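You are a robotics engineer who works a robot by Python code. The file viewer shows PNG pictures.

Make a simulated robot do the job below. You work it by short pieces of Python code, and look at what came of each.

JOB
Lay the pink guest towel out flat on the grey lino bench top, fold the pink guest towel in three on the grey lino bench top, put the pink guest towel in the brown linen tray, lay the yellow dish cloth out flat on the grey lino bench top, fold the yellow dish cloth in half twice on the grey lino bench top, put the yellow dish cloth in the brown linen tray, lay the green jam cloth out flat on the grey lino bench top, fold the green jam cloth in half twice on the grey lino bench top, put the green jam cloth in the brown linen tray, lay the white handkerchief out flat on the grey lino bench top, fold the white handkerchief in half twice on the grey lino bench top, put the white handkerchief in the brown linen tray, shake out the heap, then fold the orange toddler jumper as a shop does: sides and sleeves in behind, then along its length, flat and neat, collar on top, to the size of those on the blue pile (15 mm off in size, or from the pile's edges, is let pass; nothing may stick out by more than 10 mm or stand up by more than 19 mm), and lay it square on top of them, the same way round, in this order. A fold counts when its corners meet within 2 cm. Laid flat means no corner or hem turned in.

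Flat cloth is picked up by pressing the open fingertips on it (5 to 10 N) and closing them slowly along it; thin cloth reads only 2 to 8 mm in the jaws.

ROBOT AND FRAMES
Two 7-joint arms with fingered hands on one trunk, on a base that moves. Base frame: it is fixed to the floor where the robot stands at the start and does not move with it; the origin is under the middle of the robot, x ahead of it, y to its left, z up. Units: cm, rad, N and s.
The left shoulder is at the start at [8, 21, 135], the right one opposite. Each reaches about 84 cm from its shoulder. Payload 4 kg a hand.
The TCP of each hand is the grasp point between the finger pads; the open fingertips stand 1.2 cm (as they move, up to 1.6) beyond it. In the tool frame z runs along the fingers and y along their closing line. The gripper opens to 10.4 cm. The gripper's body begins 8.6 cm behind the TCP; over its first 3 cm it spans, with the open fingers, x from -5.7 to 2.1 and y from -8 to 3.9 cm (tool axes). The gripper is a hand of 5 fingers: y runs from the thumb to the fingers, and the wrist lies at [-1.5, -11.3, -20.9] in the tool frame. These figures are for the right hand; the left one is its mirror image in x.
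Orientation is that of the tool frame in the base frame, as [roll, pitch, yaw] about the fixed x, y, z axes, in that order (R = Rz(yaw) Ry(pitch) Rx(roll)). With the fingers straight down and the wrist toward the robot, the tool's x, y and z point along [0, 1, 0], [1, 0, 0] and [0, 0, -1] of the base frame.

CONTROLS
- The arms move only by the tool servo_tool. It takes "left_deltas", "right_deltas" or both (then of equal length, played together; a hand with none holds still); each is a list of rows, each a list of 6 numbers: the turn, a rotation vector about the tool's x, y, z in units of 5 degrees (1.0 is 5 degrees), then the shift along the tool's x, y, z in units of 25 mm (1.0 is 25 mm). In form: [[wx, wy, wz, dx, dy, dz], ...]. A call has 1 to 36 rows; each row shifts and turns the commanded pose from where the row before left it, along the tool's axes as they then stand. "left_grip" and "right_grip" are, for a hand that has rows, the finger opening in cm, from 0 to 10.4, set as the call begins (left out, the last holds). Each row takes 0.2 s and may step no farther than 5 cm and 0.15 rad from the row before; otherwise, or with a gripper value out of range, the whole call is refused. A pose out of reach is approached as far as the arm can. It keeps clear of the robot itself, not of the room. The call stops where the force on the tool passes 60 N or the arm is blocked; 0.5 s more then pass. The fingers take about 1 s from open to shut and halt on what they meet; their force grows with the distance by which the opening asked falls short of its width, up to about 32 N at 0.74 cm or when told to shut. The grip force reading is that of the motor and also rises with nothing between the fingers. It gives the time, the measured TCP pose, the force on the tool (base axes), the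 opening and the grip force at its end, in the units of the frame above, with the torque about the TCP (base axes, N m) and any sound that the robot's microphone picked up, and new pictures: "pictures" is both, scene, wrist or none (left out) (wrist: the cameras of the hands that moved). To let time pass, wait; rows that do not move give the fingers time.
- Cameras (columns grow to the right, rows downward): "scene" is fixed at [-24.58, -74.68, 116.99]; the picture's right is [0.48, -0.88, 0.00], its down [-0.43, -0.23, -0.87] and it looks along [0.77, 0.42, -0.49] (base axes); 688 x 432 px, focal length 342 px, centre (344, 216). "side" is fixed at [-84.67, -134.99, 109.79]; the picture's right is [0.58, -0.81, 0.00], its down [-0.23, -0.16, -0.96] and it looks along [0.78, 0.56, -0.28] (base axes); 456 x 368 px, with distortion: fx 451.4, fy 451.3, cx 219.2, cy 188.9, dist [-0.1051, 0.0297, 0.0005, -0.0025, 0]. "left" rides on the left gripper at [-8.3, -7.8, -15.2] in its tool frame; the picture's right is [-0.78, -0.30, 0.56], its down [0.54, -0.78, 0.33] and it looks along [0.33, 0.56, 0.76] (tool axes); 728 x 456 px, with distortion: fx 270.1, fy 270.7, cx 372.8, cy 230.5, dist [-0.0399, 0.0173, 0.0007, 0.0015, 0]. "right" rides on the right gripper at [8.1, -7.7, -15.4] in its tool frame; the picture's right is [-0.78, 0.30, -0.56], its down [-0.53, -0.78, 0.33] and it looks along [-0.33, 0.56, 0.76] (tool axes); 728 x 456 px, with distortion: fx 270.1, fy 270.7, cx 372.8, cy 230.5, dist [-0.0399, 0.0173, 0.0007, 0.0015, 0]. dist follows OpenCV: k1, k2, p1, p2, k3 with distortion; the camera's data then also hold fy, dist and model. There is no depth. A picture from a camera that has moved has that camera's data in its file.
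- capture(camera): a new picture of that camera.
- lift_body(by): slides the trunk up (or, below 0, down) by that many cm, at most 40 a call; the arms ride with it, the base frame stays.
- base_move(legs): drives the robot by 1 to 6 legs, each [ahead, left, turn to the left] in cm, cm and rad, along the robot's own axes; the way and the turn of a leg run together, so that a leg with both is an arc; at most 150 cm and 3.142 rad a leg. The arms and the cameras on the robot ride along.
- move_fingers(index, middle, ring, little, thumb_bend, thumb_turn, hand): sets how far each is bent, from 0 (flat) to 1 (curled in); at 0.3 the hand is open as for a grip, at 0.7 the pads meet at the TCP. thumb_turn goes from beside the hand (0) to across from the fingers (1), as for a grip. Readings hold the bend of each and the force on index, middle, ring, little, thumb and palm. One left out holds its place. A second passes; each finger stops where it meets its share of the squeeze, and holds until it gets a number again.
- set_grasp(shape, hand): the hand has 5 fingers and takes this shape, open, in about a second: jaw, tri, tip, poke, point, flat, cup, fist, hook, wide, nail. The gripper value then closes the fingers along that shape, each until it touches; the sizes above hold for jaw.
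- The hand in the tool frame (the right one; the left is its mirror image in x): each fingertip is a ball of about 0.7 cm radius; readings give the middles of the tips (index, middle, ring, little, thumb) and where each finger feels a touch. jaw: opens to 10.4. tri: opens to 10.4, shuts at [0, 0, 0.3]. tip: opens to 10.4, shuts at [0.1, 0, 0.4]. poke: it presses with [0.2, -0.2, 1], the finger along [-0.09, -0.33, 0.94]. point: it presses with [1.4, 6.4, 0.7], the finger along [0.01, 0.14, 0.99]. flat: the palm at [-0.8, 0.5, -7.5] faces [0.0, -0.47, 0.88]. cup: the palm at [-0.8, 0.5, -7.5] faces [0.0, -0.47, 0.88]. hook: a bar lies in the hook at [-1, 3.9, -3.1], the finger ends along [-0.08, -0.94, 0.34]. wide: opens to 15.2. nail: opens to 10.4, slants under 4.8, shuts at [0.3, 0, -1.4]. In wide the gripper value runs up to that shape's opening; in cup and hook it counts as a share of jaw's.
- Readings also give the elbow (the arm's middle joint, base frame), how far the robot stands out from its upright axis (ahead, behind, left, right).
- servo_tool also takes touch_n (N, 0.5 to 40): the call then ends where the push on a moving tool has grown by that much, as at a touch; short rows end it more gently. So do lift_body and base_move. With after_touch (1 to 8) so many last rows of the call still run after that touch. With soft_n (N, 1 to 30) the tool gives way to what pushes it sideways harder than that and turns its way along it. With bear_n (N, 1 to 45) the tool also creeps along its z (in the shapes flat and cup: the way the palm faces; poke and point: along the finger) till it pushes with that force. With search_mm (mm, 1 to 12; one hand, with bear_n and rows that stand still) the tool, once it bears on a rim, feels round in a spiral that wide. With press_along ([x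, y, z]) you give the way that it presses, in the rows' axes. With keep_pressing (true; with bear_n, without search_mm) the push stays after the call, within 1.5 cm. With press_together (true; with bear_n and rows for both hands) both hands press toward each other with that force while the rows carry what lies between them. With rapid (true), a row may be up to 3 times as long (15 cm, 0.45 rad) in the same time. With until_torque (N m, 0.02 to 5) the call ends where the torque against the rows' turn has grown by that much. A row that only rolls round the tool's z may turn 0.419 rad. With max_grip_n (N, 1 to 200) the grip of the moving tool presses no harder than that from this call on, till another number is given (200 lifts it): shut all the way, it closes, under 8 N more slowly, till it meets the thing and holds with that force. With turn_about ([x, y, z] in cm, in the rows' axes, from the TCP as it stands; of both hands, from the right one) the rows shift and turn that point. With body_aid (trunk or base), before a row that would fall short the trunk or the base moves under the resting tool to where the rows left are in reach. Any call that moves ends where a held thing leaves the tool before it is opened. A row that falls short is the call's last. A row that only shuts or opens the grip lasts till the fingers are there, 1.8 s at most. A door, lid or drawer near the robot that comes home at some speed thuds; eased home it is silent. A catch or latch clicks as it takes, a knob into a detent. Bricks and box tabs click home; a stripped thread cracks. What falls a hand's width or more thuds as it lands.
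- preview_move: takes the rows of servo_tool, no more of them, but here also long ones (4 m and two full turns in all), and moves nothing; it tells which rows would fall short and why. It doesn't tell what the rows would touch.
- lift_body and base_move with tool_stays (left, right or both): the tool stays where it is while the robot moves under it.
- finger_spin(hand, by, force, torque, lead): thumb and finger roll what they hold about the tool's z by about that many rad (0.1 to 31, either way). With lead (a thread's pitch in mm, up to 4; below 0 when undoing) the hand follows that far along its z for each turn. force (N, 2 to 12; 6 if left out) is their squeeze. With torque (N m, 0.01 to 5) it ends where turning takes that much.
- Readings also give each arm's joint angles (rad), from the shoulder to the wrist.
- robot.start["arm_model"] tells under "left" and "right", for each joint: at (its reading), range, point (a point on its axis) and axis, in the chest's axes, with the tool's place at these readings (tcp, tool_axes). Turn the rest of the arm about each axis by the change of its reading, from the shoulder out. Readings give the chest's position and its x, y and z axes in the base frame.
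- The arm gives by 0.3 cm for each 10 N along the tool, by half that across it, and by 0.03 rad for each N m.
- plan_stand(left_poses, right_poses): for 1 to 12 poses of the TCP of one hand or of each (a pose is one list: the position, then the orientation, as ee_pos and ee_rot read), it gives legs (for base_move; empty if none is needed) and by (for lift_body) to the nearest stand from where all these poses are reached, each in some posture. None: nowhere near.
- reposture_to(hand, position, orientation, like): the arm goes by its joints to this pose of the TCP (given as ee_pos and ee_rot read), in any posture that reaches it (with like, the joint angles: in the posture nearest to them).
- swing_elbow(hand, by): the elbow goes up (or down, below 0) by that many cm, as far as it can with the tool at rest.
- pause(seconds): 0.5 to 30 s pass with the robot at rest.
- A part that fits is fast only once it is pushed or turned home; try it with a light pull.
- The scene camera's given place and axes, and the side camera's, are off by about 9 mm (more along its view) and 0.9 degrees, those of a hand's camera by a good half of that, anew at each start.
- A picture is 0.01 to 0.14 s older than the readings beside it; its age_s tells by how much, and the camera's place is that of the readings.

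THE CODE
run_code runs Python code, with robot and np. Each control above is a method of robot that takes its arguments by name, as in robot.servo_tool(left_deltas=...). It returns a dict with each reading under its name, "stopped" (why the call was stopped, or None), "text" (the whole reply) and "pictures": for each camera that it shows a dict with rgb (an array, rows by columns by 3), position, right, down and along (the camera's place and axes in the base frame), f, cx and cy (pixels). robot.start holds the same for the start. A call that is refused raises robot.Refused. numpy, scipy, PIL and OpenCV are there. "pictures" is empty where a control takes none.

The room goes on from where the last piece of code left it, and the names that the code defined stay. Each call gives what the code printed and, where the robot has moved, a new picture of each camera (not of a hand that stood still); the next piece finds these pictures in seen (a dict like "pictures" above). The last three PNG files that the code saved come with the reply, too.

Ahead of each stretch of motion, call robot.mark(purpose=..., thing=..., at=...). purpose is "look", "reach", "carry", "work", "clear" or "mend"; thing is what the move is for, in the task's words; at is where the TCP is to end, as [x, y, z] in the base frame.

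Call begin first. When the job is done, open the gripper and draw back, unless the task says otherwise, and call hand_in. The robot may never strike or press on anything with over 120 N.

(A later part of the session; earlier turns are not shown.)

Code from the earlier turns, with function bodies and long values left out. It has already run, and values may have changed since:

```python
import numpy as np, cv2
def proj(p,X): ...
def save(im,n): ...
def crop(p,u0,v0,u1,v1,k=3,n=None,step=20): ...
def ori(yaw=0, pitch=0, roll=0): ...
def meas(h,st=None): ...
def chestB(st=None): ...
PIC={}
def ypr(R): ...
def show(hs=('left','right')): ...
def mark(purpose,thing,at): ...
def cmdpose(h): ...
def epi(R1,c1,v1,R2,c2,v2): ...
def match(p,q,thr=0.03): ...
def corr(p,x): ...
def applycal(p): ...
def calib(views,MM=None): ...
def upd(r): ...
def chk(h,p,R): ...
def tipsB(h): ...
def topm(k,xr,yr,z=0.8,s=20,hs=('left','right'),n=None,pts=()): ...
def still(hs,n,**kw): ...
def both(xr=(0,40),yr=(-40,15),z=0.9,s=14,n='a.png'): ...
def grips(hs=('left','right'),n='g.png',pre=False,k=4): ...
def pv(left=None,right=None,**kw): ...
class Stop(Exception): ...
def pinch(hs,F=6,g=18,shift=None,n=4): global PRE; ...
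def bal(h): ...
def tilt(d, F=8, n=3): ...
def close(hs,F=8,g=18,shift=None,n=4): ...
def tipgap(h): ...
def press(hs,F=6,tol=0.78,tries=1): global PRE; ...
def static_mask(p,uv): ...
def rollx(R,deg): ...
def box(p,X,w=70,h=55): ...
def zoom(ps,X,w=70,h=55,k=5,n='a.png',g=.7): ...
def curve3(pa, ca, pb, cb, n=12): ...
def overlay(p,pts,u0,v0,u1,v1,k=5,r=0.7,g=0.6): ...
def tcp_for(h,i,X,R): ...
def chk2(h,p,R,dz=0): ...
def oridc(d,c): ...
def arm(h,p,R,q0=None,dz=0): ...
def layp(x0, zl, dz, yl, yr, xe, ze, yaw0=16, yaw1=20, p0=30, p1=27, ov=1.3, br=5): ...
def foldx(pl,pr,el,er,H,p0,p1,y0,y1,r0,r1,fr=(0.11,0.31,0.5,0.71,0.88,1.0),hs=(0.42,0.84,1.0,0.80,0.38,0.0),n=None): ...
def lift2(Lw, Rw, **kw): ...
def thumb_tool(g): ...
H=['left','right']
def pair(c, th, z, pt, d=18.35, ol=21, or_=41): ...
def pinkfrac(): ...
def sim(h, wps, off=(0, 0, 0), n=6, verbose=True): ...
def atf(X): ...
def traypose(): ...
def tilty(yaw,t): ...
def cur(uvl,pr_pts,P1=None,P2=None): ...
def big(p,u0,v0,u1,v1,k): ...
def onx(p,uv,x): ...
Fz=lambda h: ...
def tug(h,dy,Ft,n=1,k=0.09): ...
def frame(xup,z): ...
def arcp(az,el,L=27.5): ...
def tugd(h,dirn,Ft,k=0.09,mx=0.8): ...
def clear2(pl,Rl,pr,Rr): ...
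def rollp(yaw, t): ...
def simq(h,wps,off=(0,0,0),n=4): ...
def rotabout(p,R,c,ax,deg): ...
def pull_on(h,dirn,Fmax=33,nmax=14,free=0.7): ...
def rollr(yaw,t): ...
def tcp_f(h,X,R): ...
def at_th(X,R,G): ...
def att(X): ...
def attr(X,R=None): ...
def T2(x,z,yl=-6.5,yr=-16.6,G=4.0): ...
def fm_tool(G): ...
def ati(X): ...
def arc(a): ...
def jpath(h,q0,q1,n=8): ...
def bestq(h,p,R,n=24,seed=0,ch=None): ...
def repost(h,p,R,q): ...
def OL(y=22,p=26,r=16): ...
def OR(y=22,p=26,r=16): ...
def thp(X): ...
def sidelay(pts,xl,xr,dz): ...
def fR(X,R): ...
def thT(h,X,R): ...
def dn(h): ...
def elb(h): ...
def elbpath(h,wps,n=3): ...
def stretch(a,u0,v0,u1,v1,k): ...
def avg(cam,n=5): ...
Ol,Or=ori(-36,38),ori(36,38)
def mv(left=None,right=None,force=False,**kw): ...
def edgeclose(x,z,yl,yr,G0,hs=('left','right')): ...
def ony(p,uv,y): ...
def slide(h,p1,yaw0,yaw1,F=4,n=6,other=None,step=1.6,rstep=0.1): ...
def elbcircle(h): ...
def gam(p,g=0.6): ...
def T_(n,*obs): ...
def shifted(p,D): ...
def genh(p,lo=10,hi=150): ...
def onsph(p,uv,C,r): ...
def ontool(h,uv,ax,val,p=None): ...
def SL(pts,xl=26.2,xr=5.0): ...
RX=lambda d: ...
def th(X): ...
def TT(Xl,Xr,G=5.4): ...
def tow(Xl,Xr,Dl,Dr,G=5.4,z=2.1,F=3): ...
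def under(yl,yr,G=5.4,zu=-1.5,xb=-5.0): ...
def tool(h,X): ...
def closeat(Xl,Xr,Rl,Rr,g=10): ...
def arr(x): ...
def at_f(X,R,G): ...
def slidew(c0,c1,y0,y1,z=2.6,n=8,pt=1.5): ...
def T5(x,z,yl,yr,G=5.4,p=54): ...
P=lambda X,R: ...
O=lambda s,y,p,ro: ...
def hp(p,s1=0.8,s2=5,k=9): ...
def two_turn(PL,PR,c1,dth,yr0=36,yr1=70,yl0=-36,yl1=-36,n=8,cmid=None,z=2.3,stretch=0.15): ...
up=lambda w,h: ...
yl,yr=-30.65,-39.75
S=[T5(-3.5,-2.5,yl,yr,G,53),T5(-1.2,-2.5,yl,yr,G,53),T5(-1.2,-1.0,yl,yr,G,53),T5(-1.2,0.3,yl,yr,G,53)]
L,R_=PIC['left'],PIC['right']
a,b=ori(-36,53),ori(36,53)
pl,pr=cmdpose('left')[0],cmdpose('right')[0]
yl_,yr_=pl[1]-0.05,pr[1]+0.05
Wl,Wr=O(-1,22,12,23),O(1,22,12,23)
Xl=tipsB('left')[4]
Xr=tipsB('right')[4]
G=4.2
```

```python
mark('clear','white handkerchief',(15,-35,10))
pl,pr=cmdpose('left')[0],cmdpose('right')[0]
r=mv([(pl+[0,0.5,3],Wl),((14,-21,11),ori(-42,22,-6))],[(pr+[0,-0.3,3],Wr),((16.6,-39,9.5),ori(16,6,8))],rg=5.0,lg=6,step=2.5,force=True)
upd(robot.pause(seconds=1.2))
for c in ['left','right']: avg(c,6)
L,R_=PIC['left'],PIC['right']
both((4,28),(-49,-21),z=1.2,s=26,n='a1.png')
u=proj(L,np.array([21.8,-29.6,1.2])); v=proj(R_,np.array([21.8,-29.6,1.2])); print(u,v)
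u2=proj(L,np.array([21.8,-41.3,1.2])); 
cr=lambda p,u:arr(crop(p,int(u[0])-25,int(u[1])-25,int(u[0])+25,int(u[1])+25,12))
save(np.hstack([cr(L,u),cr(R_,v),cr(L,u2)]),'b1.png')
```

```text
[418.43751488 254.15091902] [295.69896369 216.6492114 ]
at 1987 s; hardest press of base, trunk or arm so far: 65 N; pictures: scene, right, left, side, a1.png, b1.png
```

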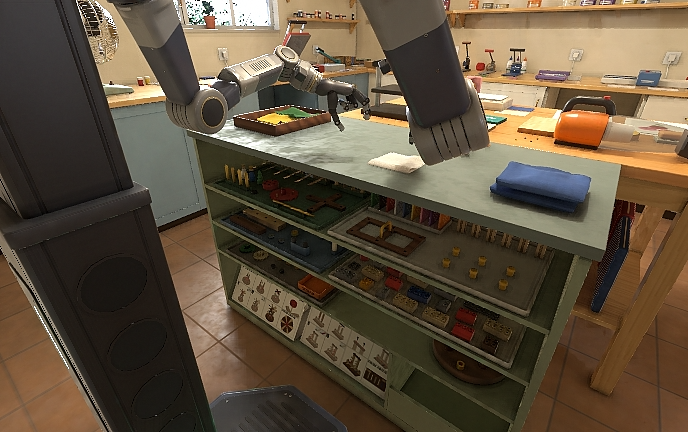

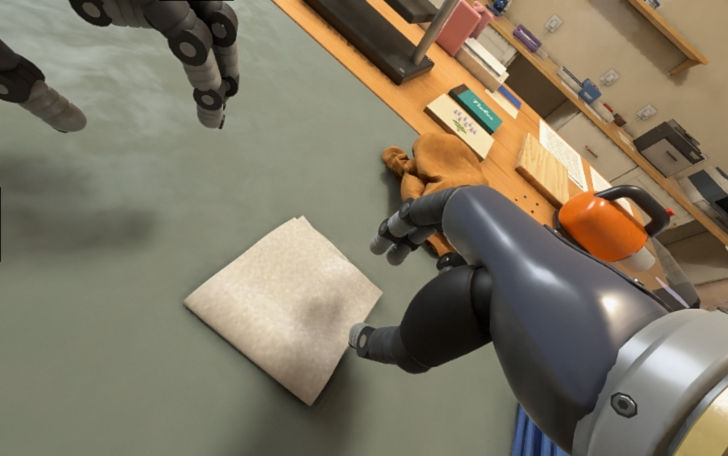

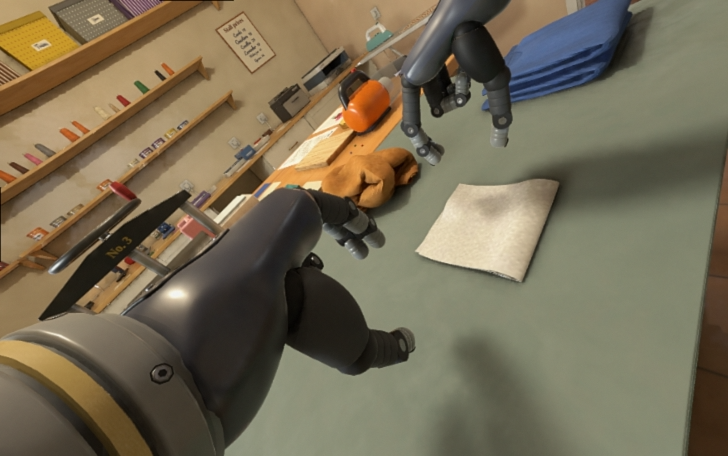

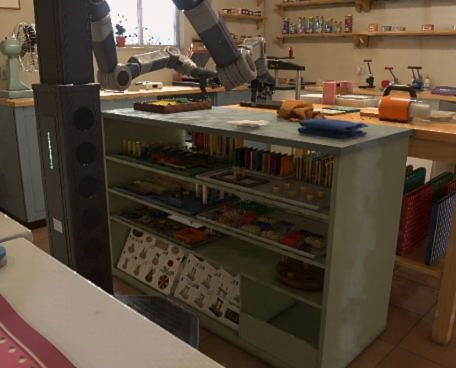

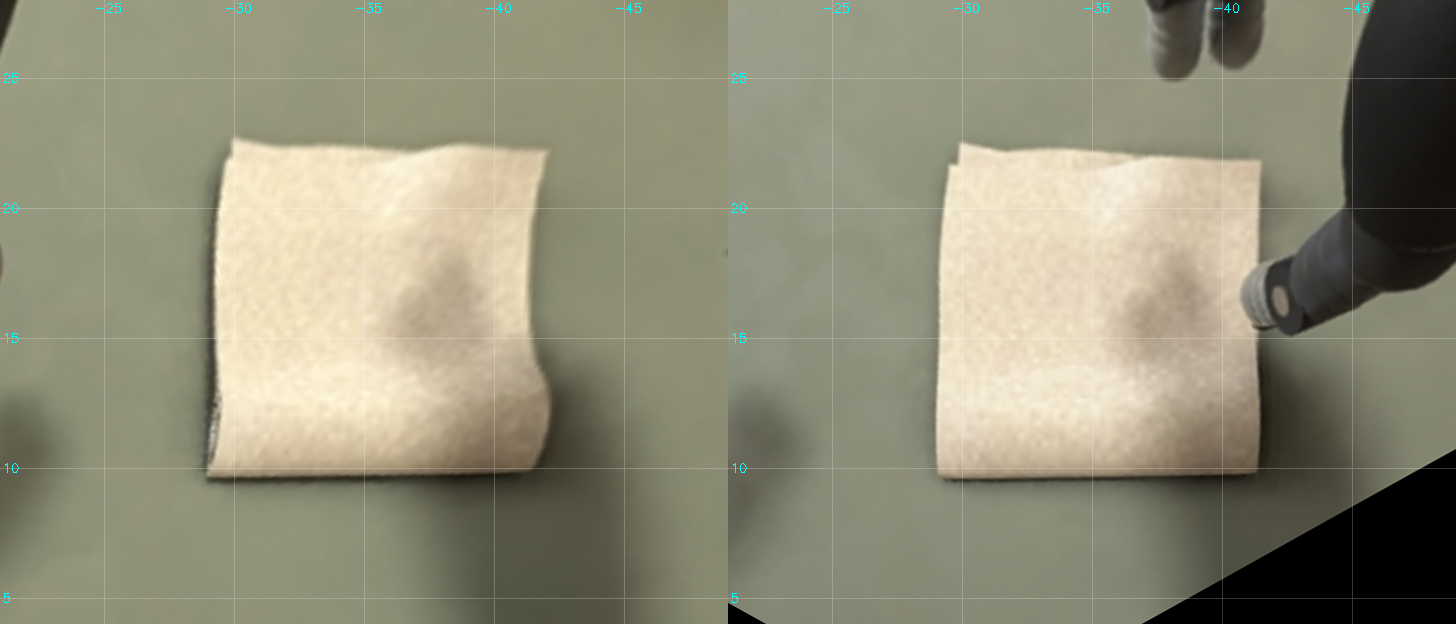

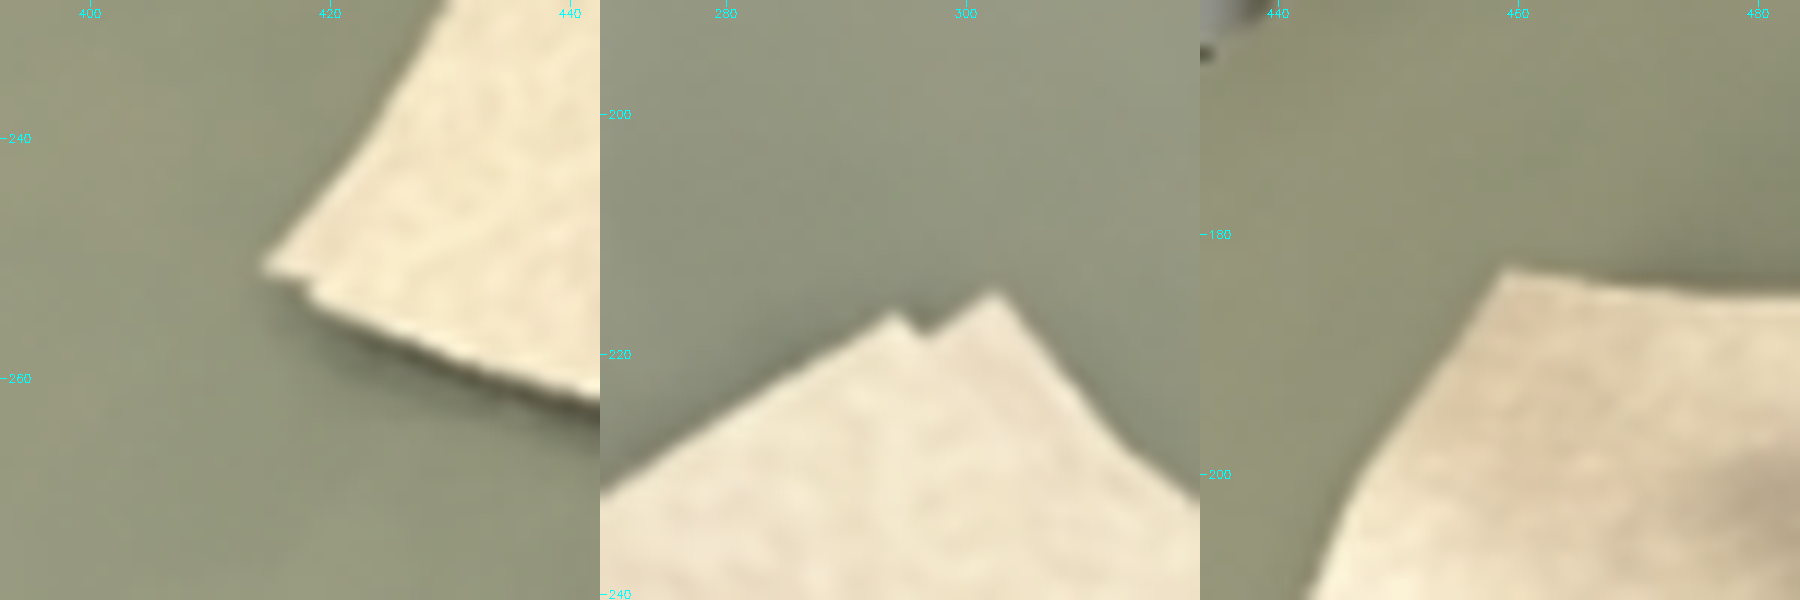

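```python
c0=np.array([16.9,-36.0]); c1=np.array([4.15,-34.2])
mark('reach','white handkerchief',(*c0,2.5))
r=mv(left=[((10,-15,12),ori(-40,32)),((7,-13.5,12),Ol)],right=[(np.array([*c0,6.]),ori(2,1.5)),(np.array([*c0,2.8]),ori(0,0.8))],step=2.5,rstep=0.14)
press(['right'],F=6,tol=0.6,tries=2); print(tipsB('right').round(2), ypr(cmdpose('right')[1]))
pt=ypr(cmdpose('right')[1])[1]
b_=bal('right'); assert abs(b_[1])<0.85
mark('work','white handkerchief',(*c1,2.4))
z=cmdpose('right')[0][2]
SW=[(np.array([*(c0+(c1-c0)*(k/8)**1.6),z]),ori(91*min(1,k/7),pt)) for k in range(1,9)]
r=mv(right=SW,step=1.5,rstep=0.1,bear_n=4.5)
show(['right']); print(bal('right'))
for c in ['left','right']: avg(c,2)
both((-8,20),(-49,-21),z=1.2,s=26,n='a1.png')
```

```text
bal {'right': (6.3, -0.56, -0.04)}
right pressed [ 16.82 -35.99   2.4 ] [0.0, 1.1, 0.2]
[[ 20.05 -35.07   2.12]
 [ 19.98 -36.9    2.18]
 [ 16.07 -38.5    7.97]
 [ 16.02 -39.59   8.55]
 [ 13.44 -36.02   2.18]] [0.04155621 1.12256738 0.22922711]
right p [  4.24 -34.07   2.51] ypr [91.   1.1 -0.1] F [1.  0.1 4.7] gap 5.0 gf 0.1 ff [0.0, 0.1, 0.0, 0.0, 0.0, 0.0] elb [-20. -61.  23.]
(4.7, -0.67, -0.02)
at 1994 s; hardest press of base, trunk or arm so far: 65 N; pictures: scene, right, left, side, a1.png
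```

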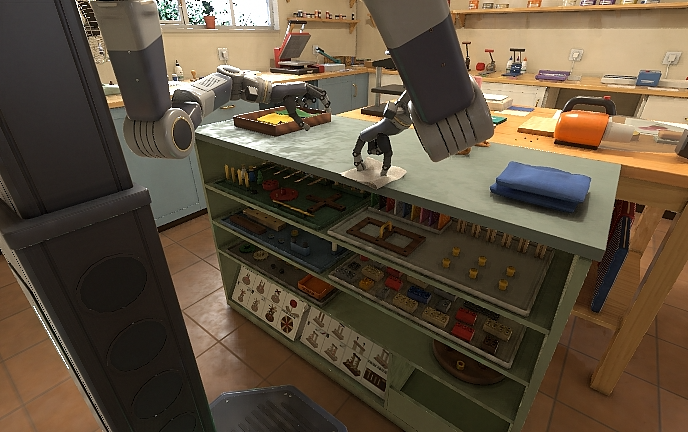

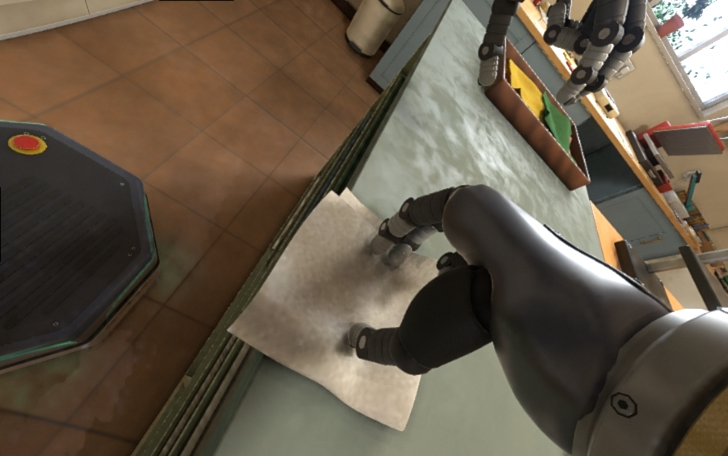

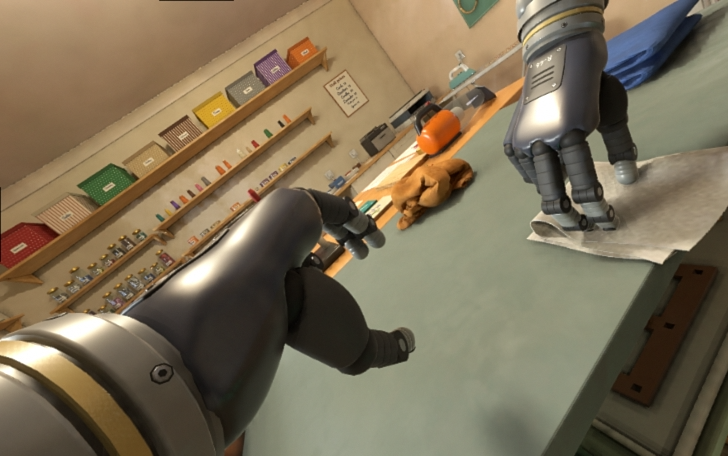

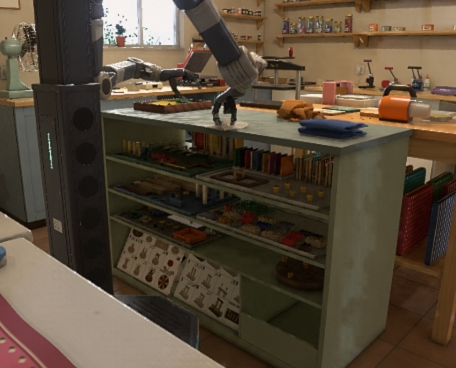

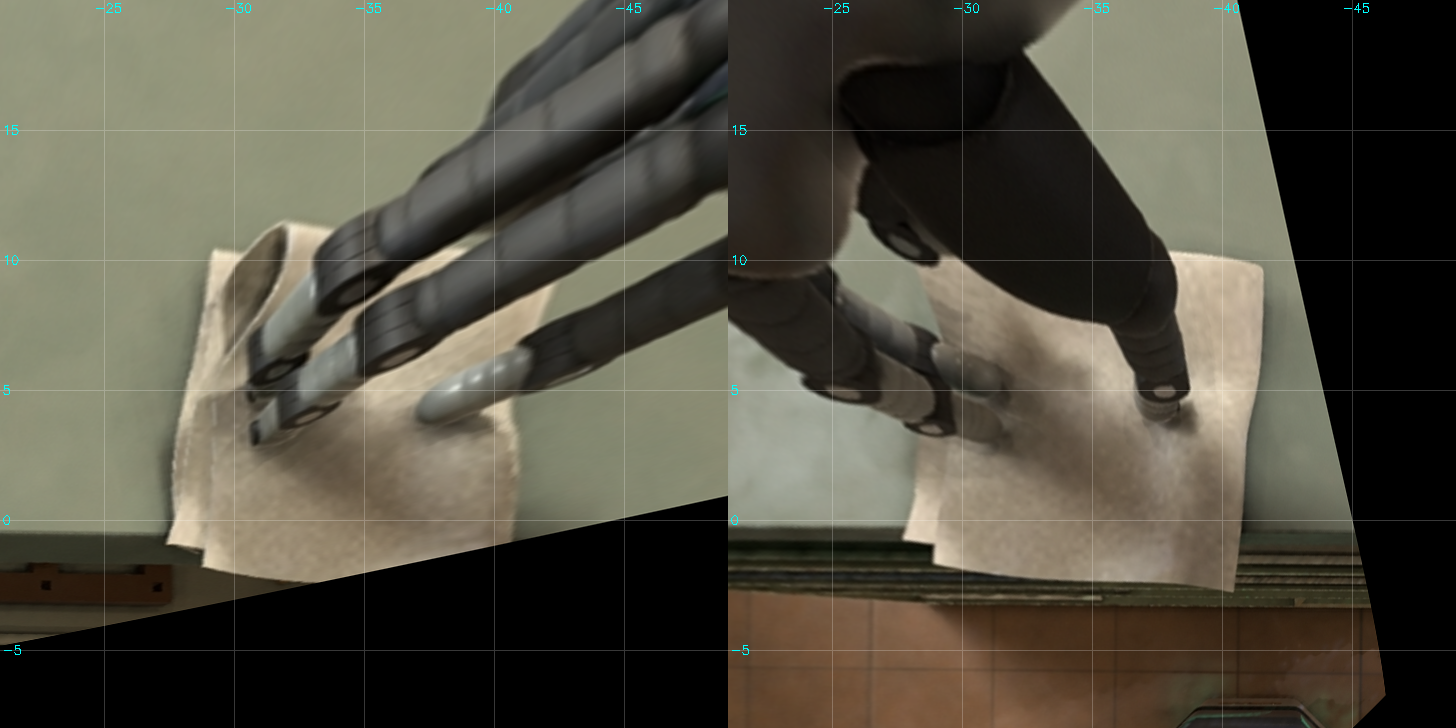

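```python
p,R=cmdpose('right')
r=mv(right=[(p+[-0.6,0,0],ori(96.5,pt-0.2))],step=0.3,rstep=0.03,bear_n=4.5)
mark('reach','white handkerchief',(-3,-34.3,3))
p,R=cmdpose('right')
yl,yr=-29.8,-38.9; G=6.0
a,b=T5(0.5,5.5,yl,yr,G,40)
r=mv(left=[((7,-17,11),Ol),((5,-24,9.5),Ol),a],right=[(p+[0,0,3],R),((3.5,-38,8.5),ori(62,22)),b],lg=G,rg=G,step=3,rstep=0.14,force=True)
for c in ['left','right']: avg(c,3)
both((-8,20),(-49,-21),z=1.2,s=26,n='a1.png')
```

```text
at 1999 s; hardest press of base, trunk or arm so far: 65 N; pictures: scene, right, left, side, a1.png
```

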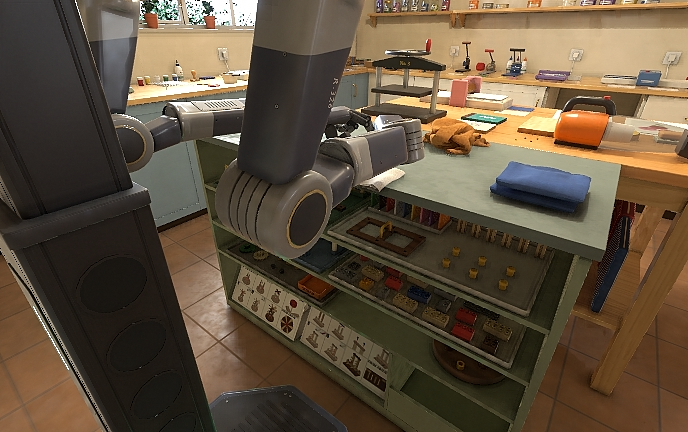

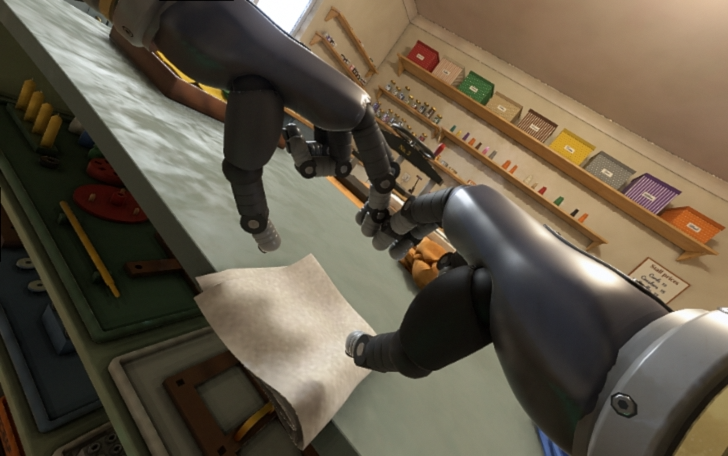

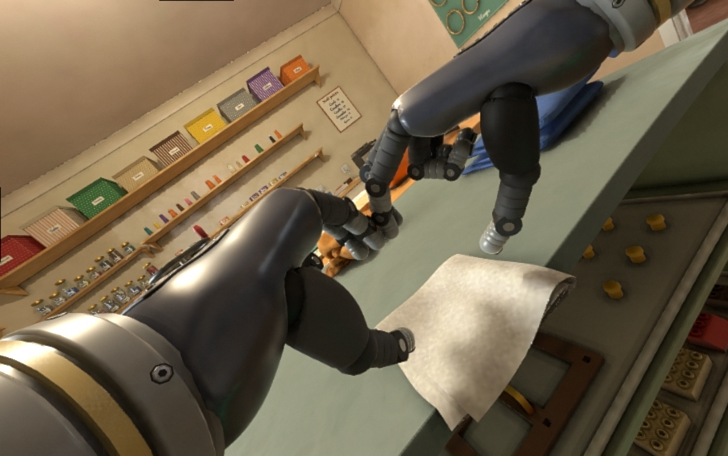

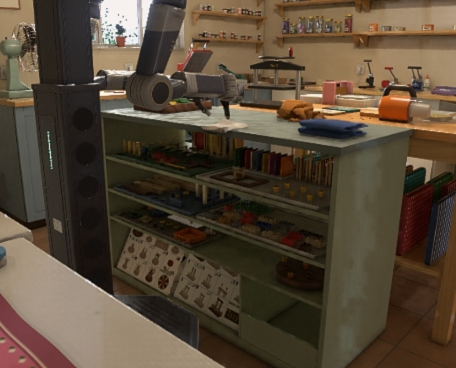

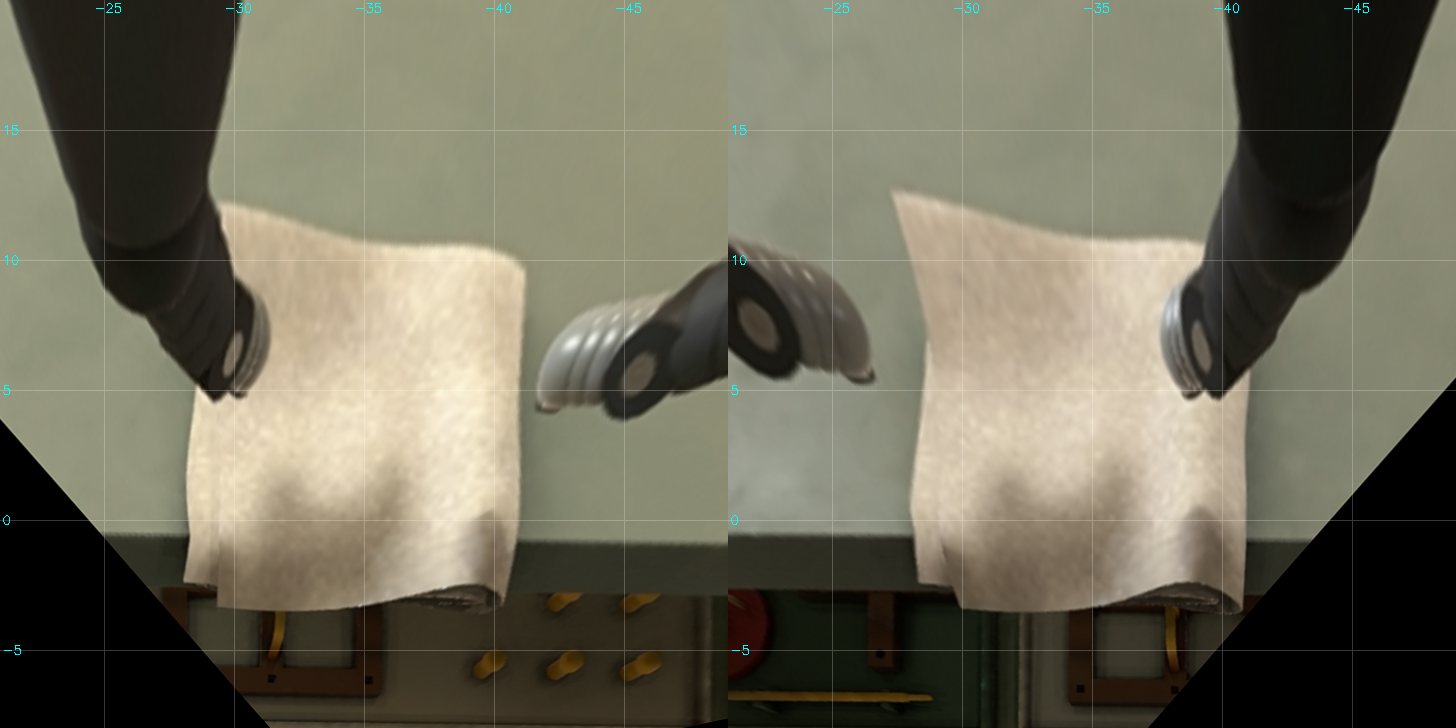

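```python
mark('mend','white handkerchief',(4,-37,5))
Rr_=cmdpose('right')[1]; Rl_=cmdpose('left')[1]; pl=cmdpose('left')[0]
P=lambda X,R:(at_th(X,R,G),R)
r=mv(left=[(pl+[0,1.5,0.3],Rl_),(pl+[0,3,0.5],Rl_)],right=[P((1.6,-40.2,4.6),Rr_),P((1.6,-40.0,3.0),Rr_)],step=1.2,force=True)
r=mv(right=[P((2.2,-38.6,2.75),Rr_)],step=0.4,force=True)
print(tipsB('right')[4].round(2)); show(H)
for c in ['left','right']: avg(c,4)
both((-8,16),(-47,-23),z=1.2,s=32,n='a1.png')
```

```text
[  2.05 -38.69   2.8 ]
left p [  2.67 -28.46   8.83] ypr [-36.   39.9  -0.4] F [ 0.4 -0.6 -0.3] gap 6.1 gf 0.1 ff [0.0, 0.0, 0.0, 0.0, 0.0, 0.0] elb [-44. -16.  17.]
right p [  4.24 -37.03   5.48] ypr [36.3 40.2  0.2] F [-0.1 -0.3  0.7] gap 6.02 gf 0.0 ff [0.0, 0.0, 0.0, 0.1, 0.1, 0.0] elb [-42. -55.  17.]
at 2002 s; hardest press of base, trunk or arm so far: 65 N; pictures: scene, right, left, side, a1.png
```

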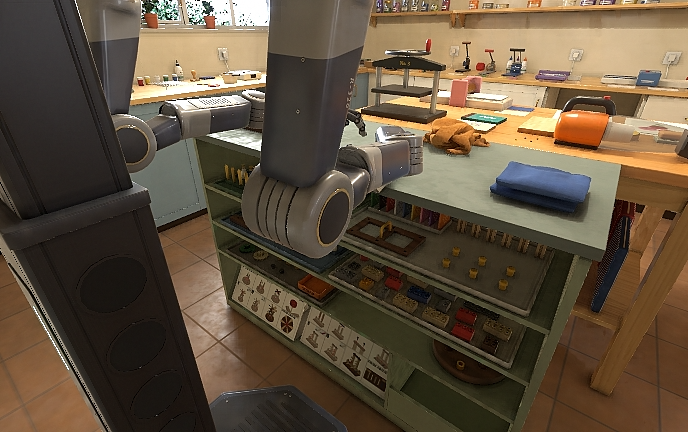

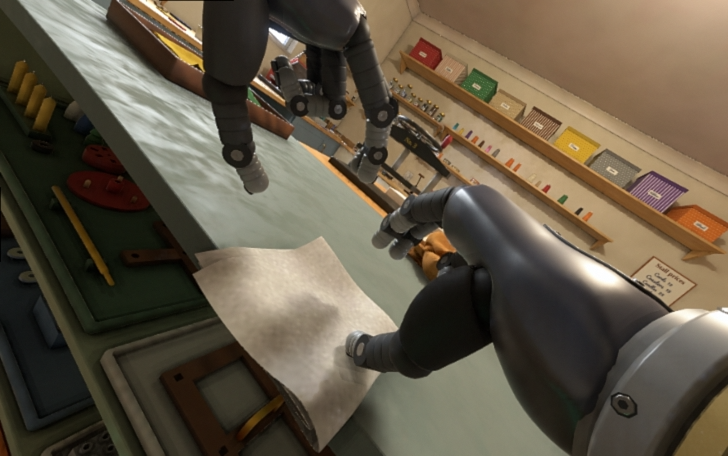

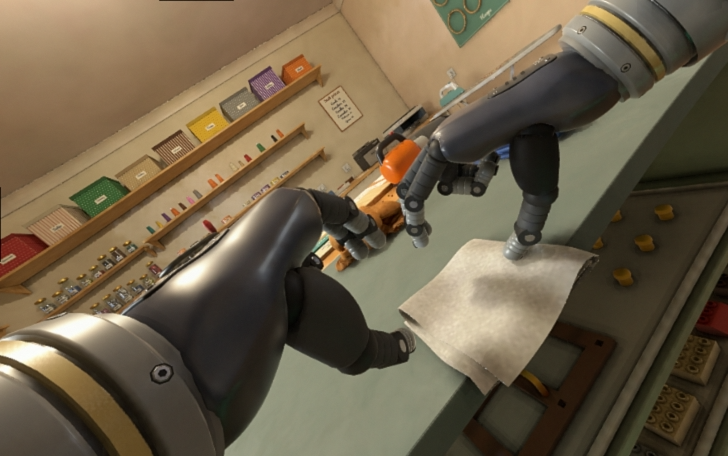

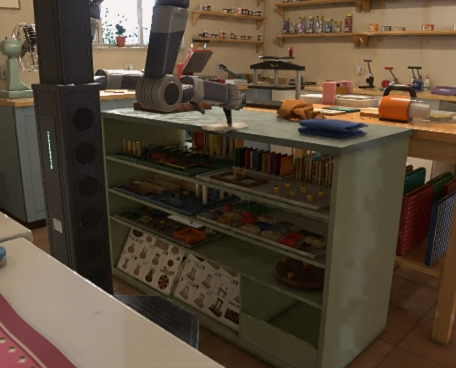

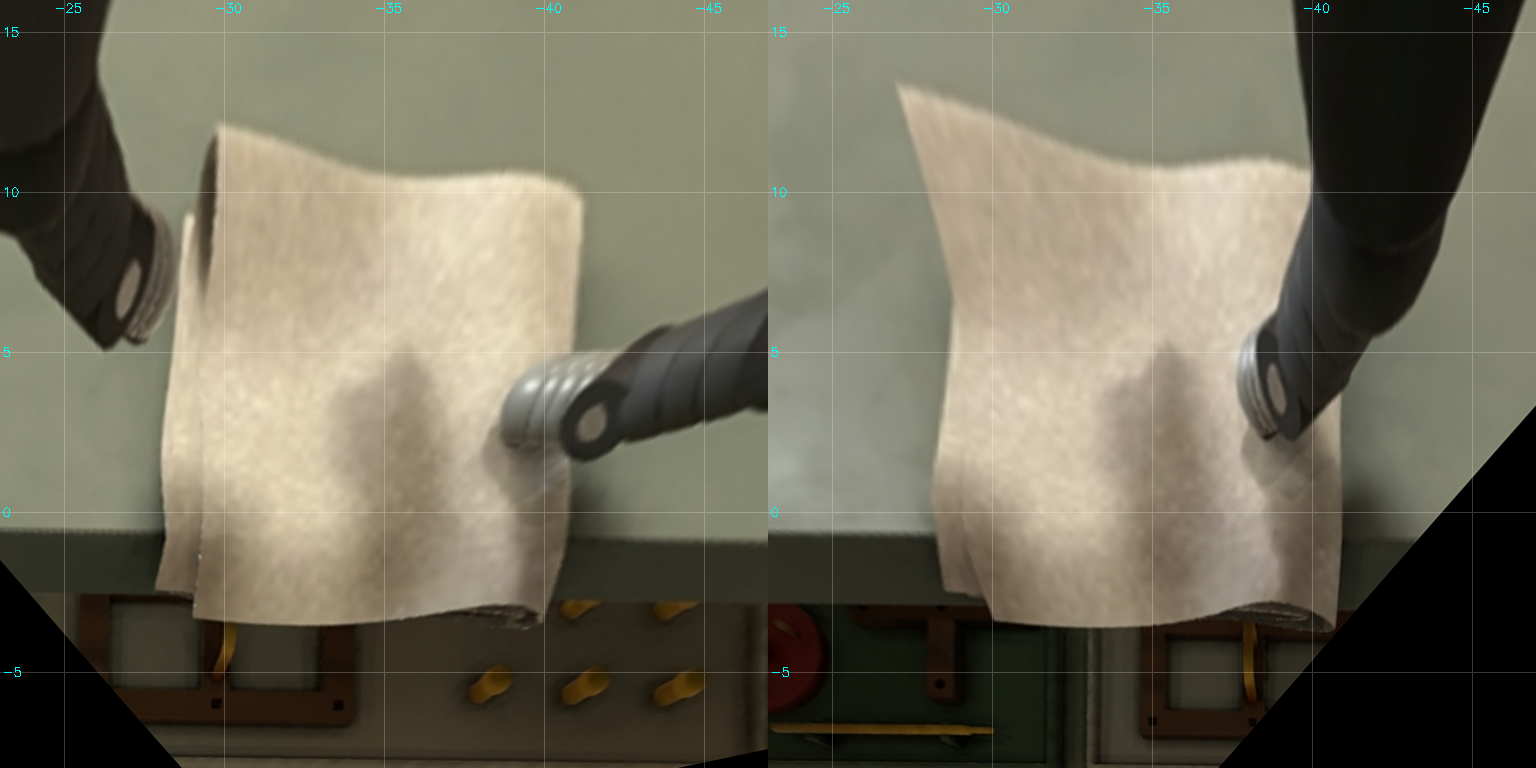

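```python
L,R_=PIC['left'],PIC['right']
T_('farL',(L,(400,310)),(R_,(323,237)))
r=mv(right=[P((2.3,-37.9,2.5),Rr_)],step=0.3,force=True)
pr=cmdpose('right')[0]
r=mv(left=[P((7.3,-30.3,5.2),Rl_),P((7.8,-30.0,3.0),Rl_),P((8.3,-29.7,2.45),Rl_)],right=[(pr+[-0.3,-1,2],Rr_),(pr+[-0.5,-2,2.7],Rr_),(pr+[-0.6,-2.5,3],Rr_)],step=1.0,force=True)
still(['left'],3,bear_n=3.5,press_along=dn('left'))
pl=cmdpose('left')[0]
r=mv(left=[(pl+[0,0.3,2.5],Rl_),P((1.5,-27,6),Rl_)],step=2,force=True)
for c in ['left','right']: avg(c,4)
both((-8,16),(-47,-23),z=1.2,s=32,n='a1.png')
```

```text
farL [  8.8 -29.3   2.9] [0.19, 0.19]
at 2009 s; hardest press of base, trunk or arm so far: 65 N; pictures: scene, right, left, side, a1.png
```

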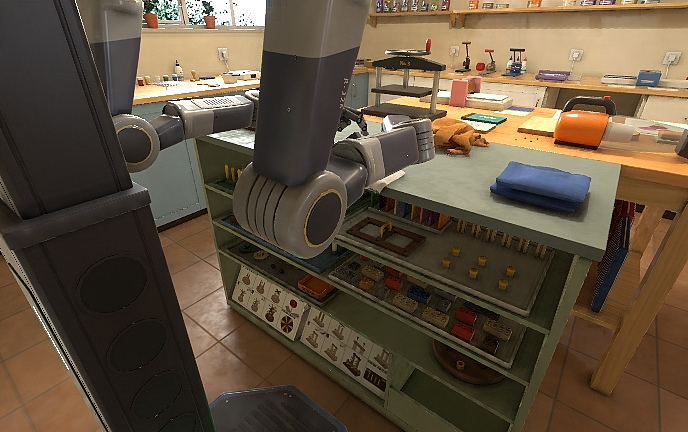

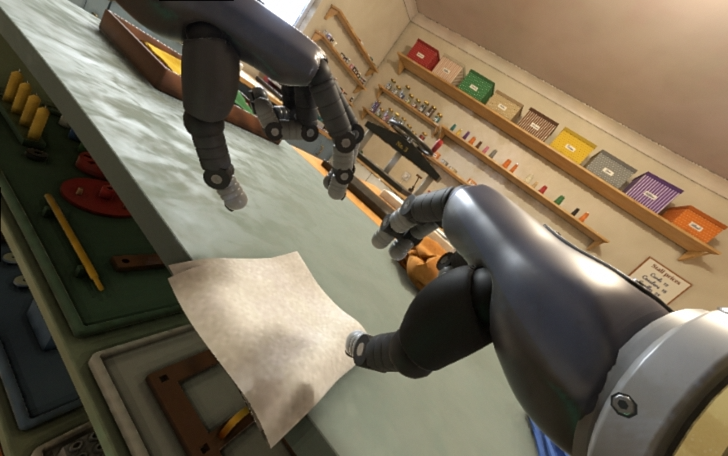

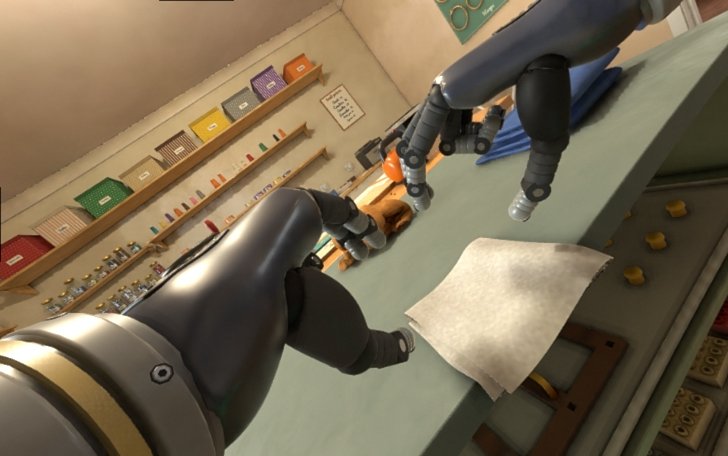

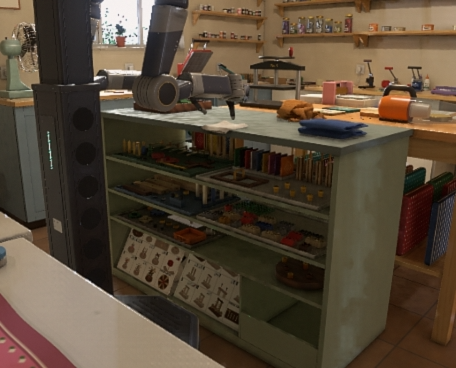

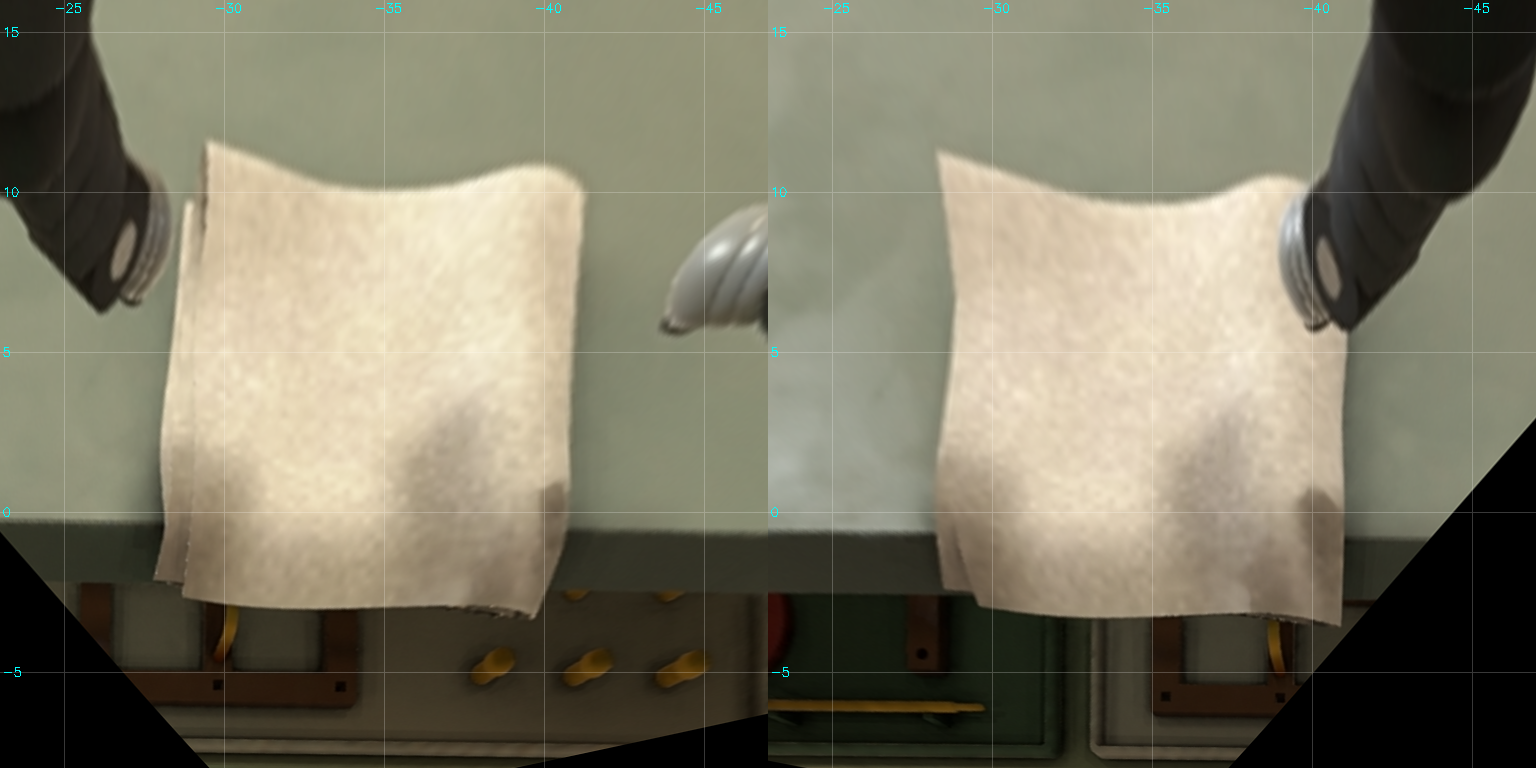

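```python
mark('reach','white handkerchief',(0.5,-34.5,3.5))
r=upd(robot.base_move(legs=[[-5.3,0.5,0]]))
yl,yr=-29.9,-39.1
S=[T5(-5.6,1.5,yl,yr,G,49),T5(-5.0,-2.2,yl,yr,G,53),T5(-3.4,-2.6,yl,yr,G,53),T5(-1.2,-2.6,yl,yr,G,53),T5(-1.15,-1.0,yl,yr,G,53),T5(-1.15,0.3,yl,yr,G,53)]
r=mv(left=[s[0] for s in S[:2]],right=[s[1] for s in S[:2]],step=1.8,force=True)
r=mv(left=[s[0] for s in S[2:]],right=[s[1] for s in S[2:]],step=0.9,force=True)
show(H); print(tipsB('left')[4].round(1),tipsB('right')[4].round(1))
for c in ['left','right']: avg(c,2)
L,R_=PIC['left'],PIC['right']
save(np.hstack([arr(crop(gam(L,0.9),330,160,550,380,4)),arr(crop(gam(R_,0.9),210,160,430,380,4))]),'a1.png')
```

```text
left p [  0.59 -31.13   3.51] ypr [-36.4  52.9   0.2] F [-0.1 -0.1  0.8] gap 6.07 gf 0.1 ff [0.0, 0.0, 0.0, 0.1, 0.7, 0.0] elb [-46. -14.  16.]
right p [  0.42 -37.93   3.52] ypr [35.8 53.   0.3] F [ 0.2  0.3 -0.2] gap 6.02 gf 0.0 ff [0.0, 0.0, 0.0, 0.0, 0.1, 0.0] elb [-47. -55.  17.]
[ -1.1 -29.9   0.3] [ -1.2 -39.2   0.3]
at 2015 s; hardest press of base, trunk or arm so far: 65 N; pictures: scene, right, left, side, a1.png
```

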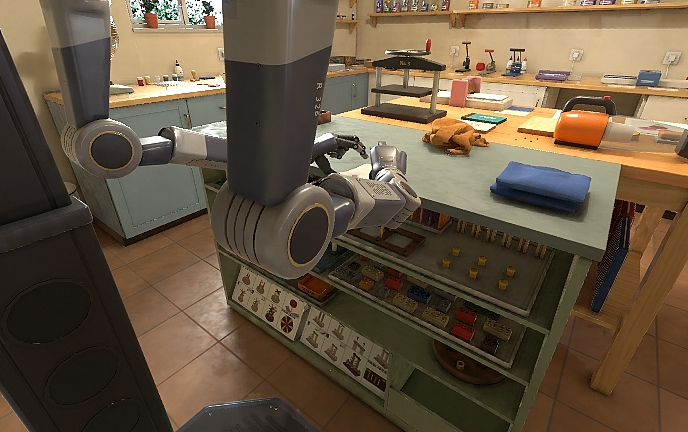

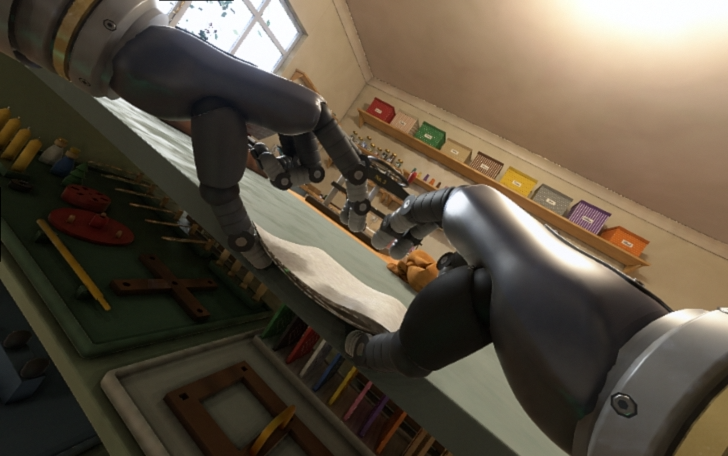

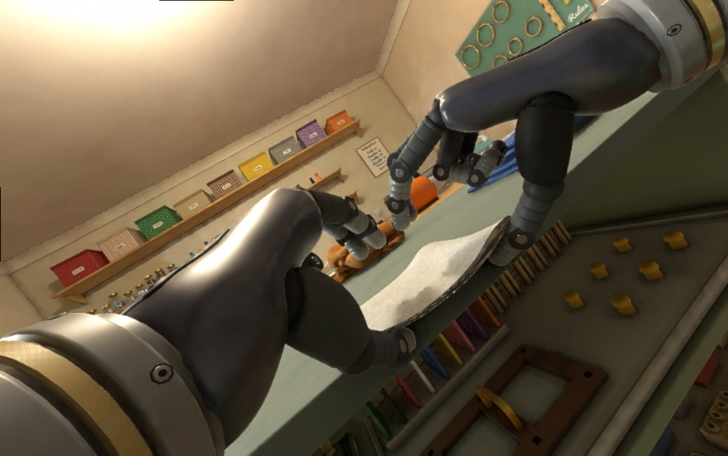

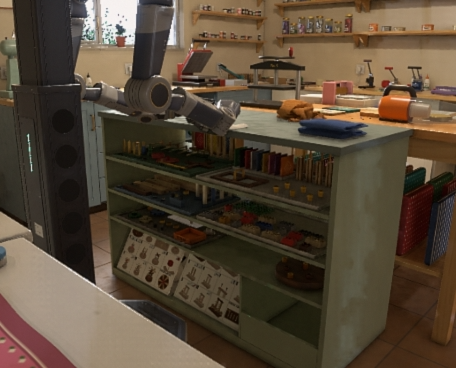

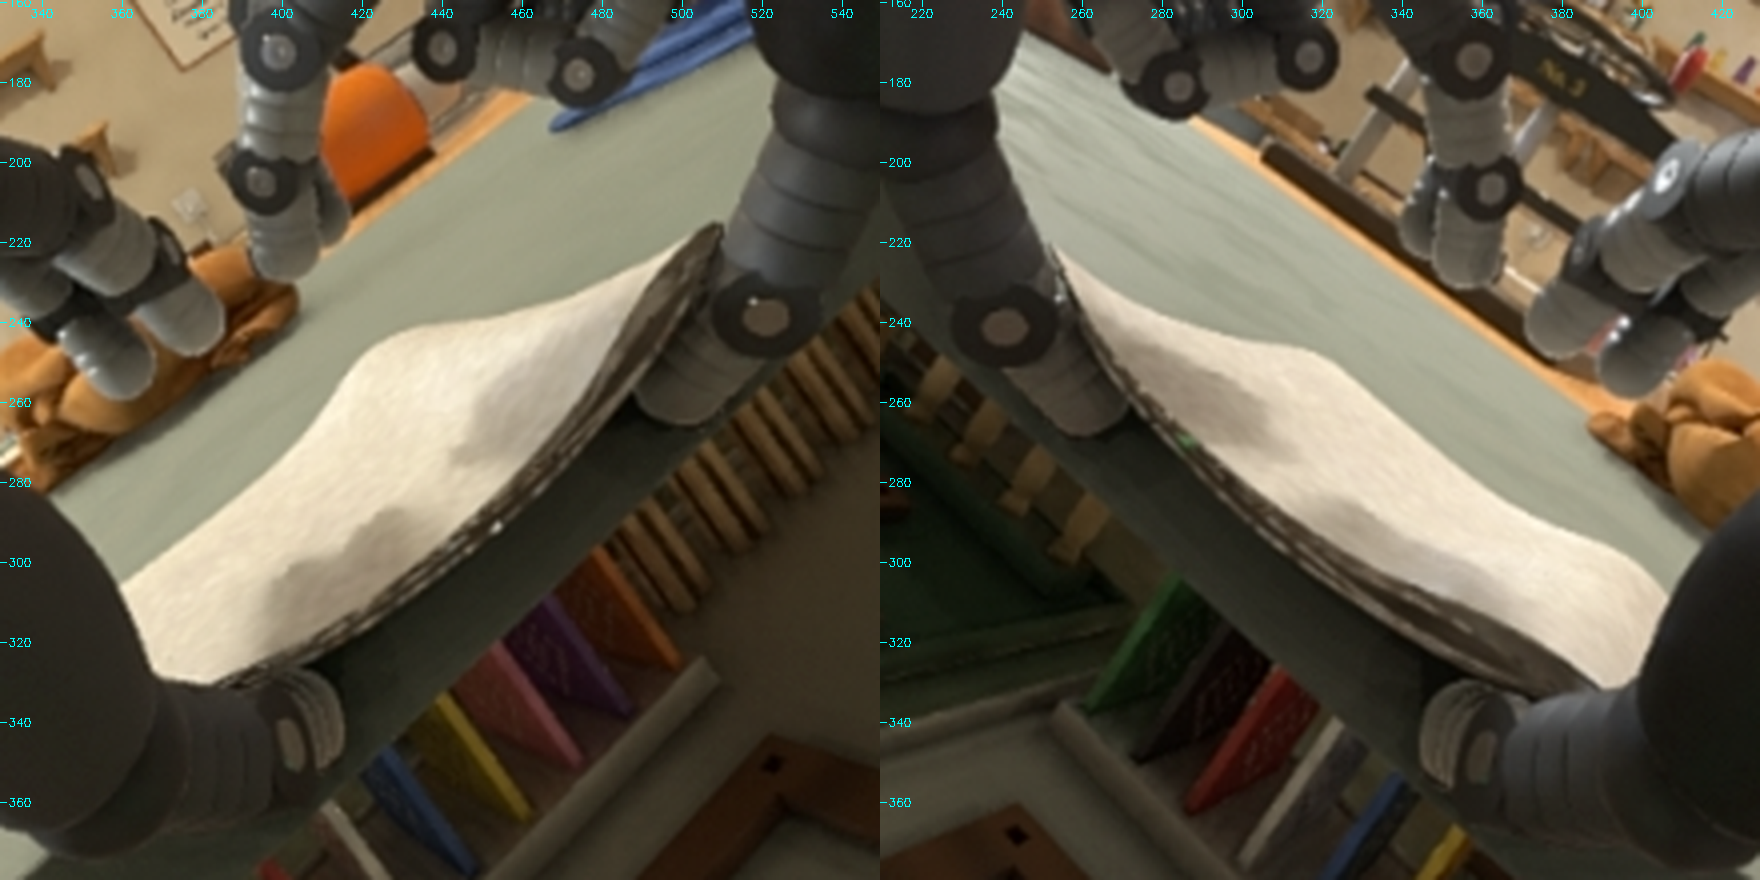

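```python
a,b=ori(-36,53),ori(36,53)
r=closeat((-1.2,-29.9,1.45),(-1.25,-39.1,1.45),a,b,g=10)
r=still(H,2)
show(H); print(tipgap('left'),tipgap('right'))
assert min(tipgap('left'))>1.1 and min(tipgap('right'))>1.1
mark('carry','white handkerchief',(17.3,18.8,7.3))
Cl,Cr=ori(-30,38,-7),ori(30,38,7)
yl_,yr_=meas('left')[0][1]-0.08,meas('right')[0][1]+0.08
r=mv(left=[((0.3,yl_,7),ori(-34,48,-2)),((3.5,yl_,14),ori(-32,42,-5)),((8,yl_,18.5),Cl)],right=[((0.3,yr_,7),ori(34,48,2)),((3.5,yr_,14),ori(32,42,5)),((8,yr_,18.5),Cr)],step=2.2,force=True)
r=upd(robot.base_move(legs=[[14,54,0]])); print(r['stopped'])
show(H); print(chestB()[0], tipgap('left'),tipgap('right'))
for c in ['left','right']: avg(c,1)
```

```text
left p [ -1.23 -29.96   2.38] ypr [-35.8  53.   -0.6] F [ 1.5 -0.8  3.4] gap 0.0 gf 9.9 ff [0.1, 0.1, 0.0, 0.0, 0.0, 0.0] elb [-47. -15.  17.]
right p [ -1.33 -38.98   2.24] ypr [35.9 53.4  0.3] F [-0.   0.9  2.8] gap 0.0 gf 9.9 ff [0.0, 0.1, 0.0, 0.1, 0.0, 0.1] elb [-47. -54.  17.]
[1.54, 1.75] [1.51, 1.6]
None
left p [21.59 25.58 18.35] ypr [-28.7  38.   -7. ] F [ 0.8 -0.5  0.4] gap 0.0 gf 9.7 ff [0.0, 0.1, 0.0, 0.0, 0.0, 0.0] elb [-23.  43.  17.]
right p [21.9  16.89 18.14] ypr [31.  37.6  6.7] F [ 0.2  0.  -0.9] gap 0.0 gf 10.3 ff [0.1, 0.0, 0.0, 0.0, 0.0, 0.1] elb [-22.  -7.  18.]
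[-37.33798021  19.6856321   46.49      ] [1.44, 1.75] [1.41, 1.6]
at 2025 s; hardest press of base, trunk or arm so far: 65 N; pictures: scene, right, left, side
```

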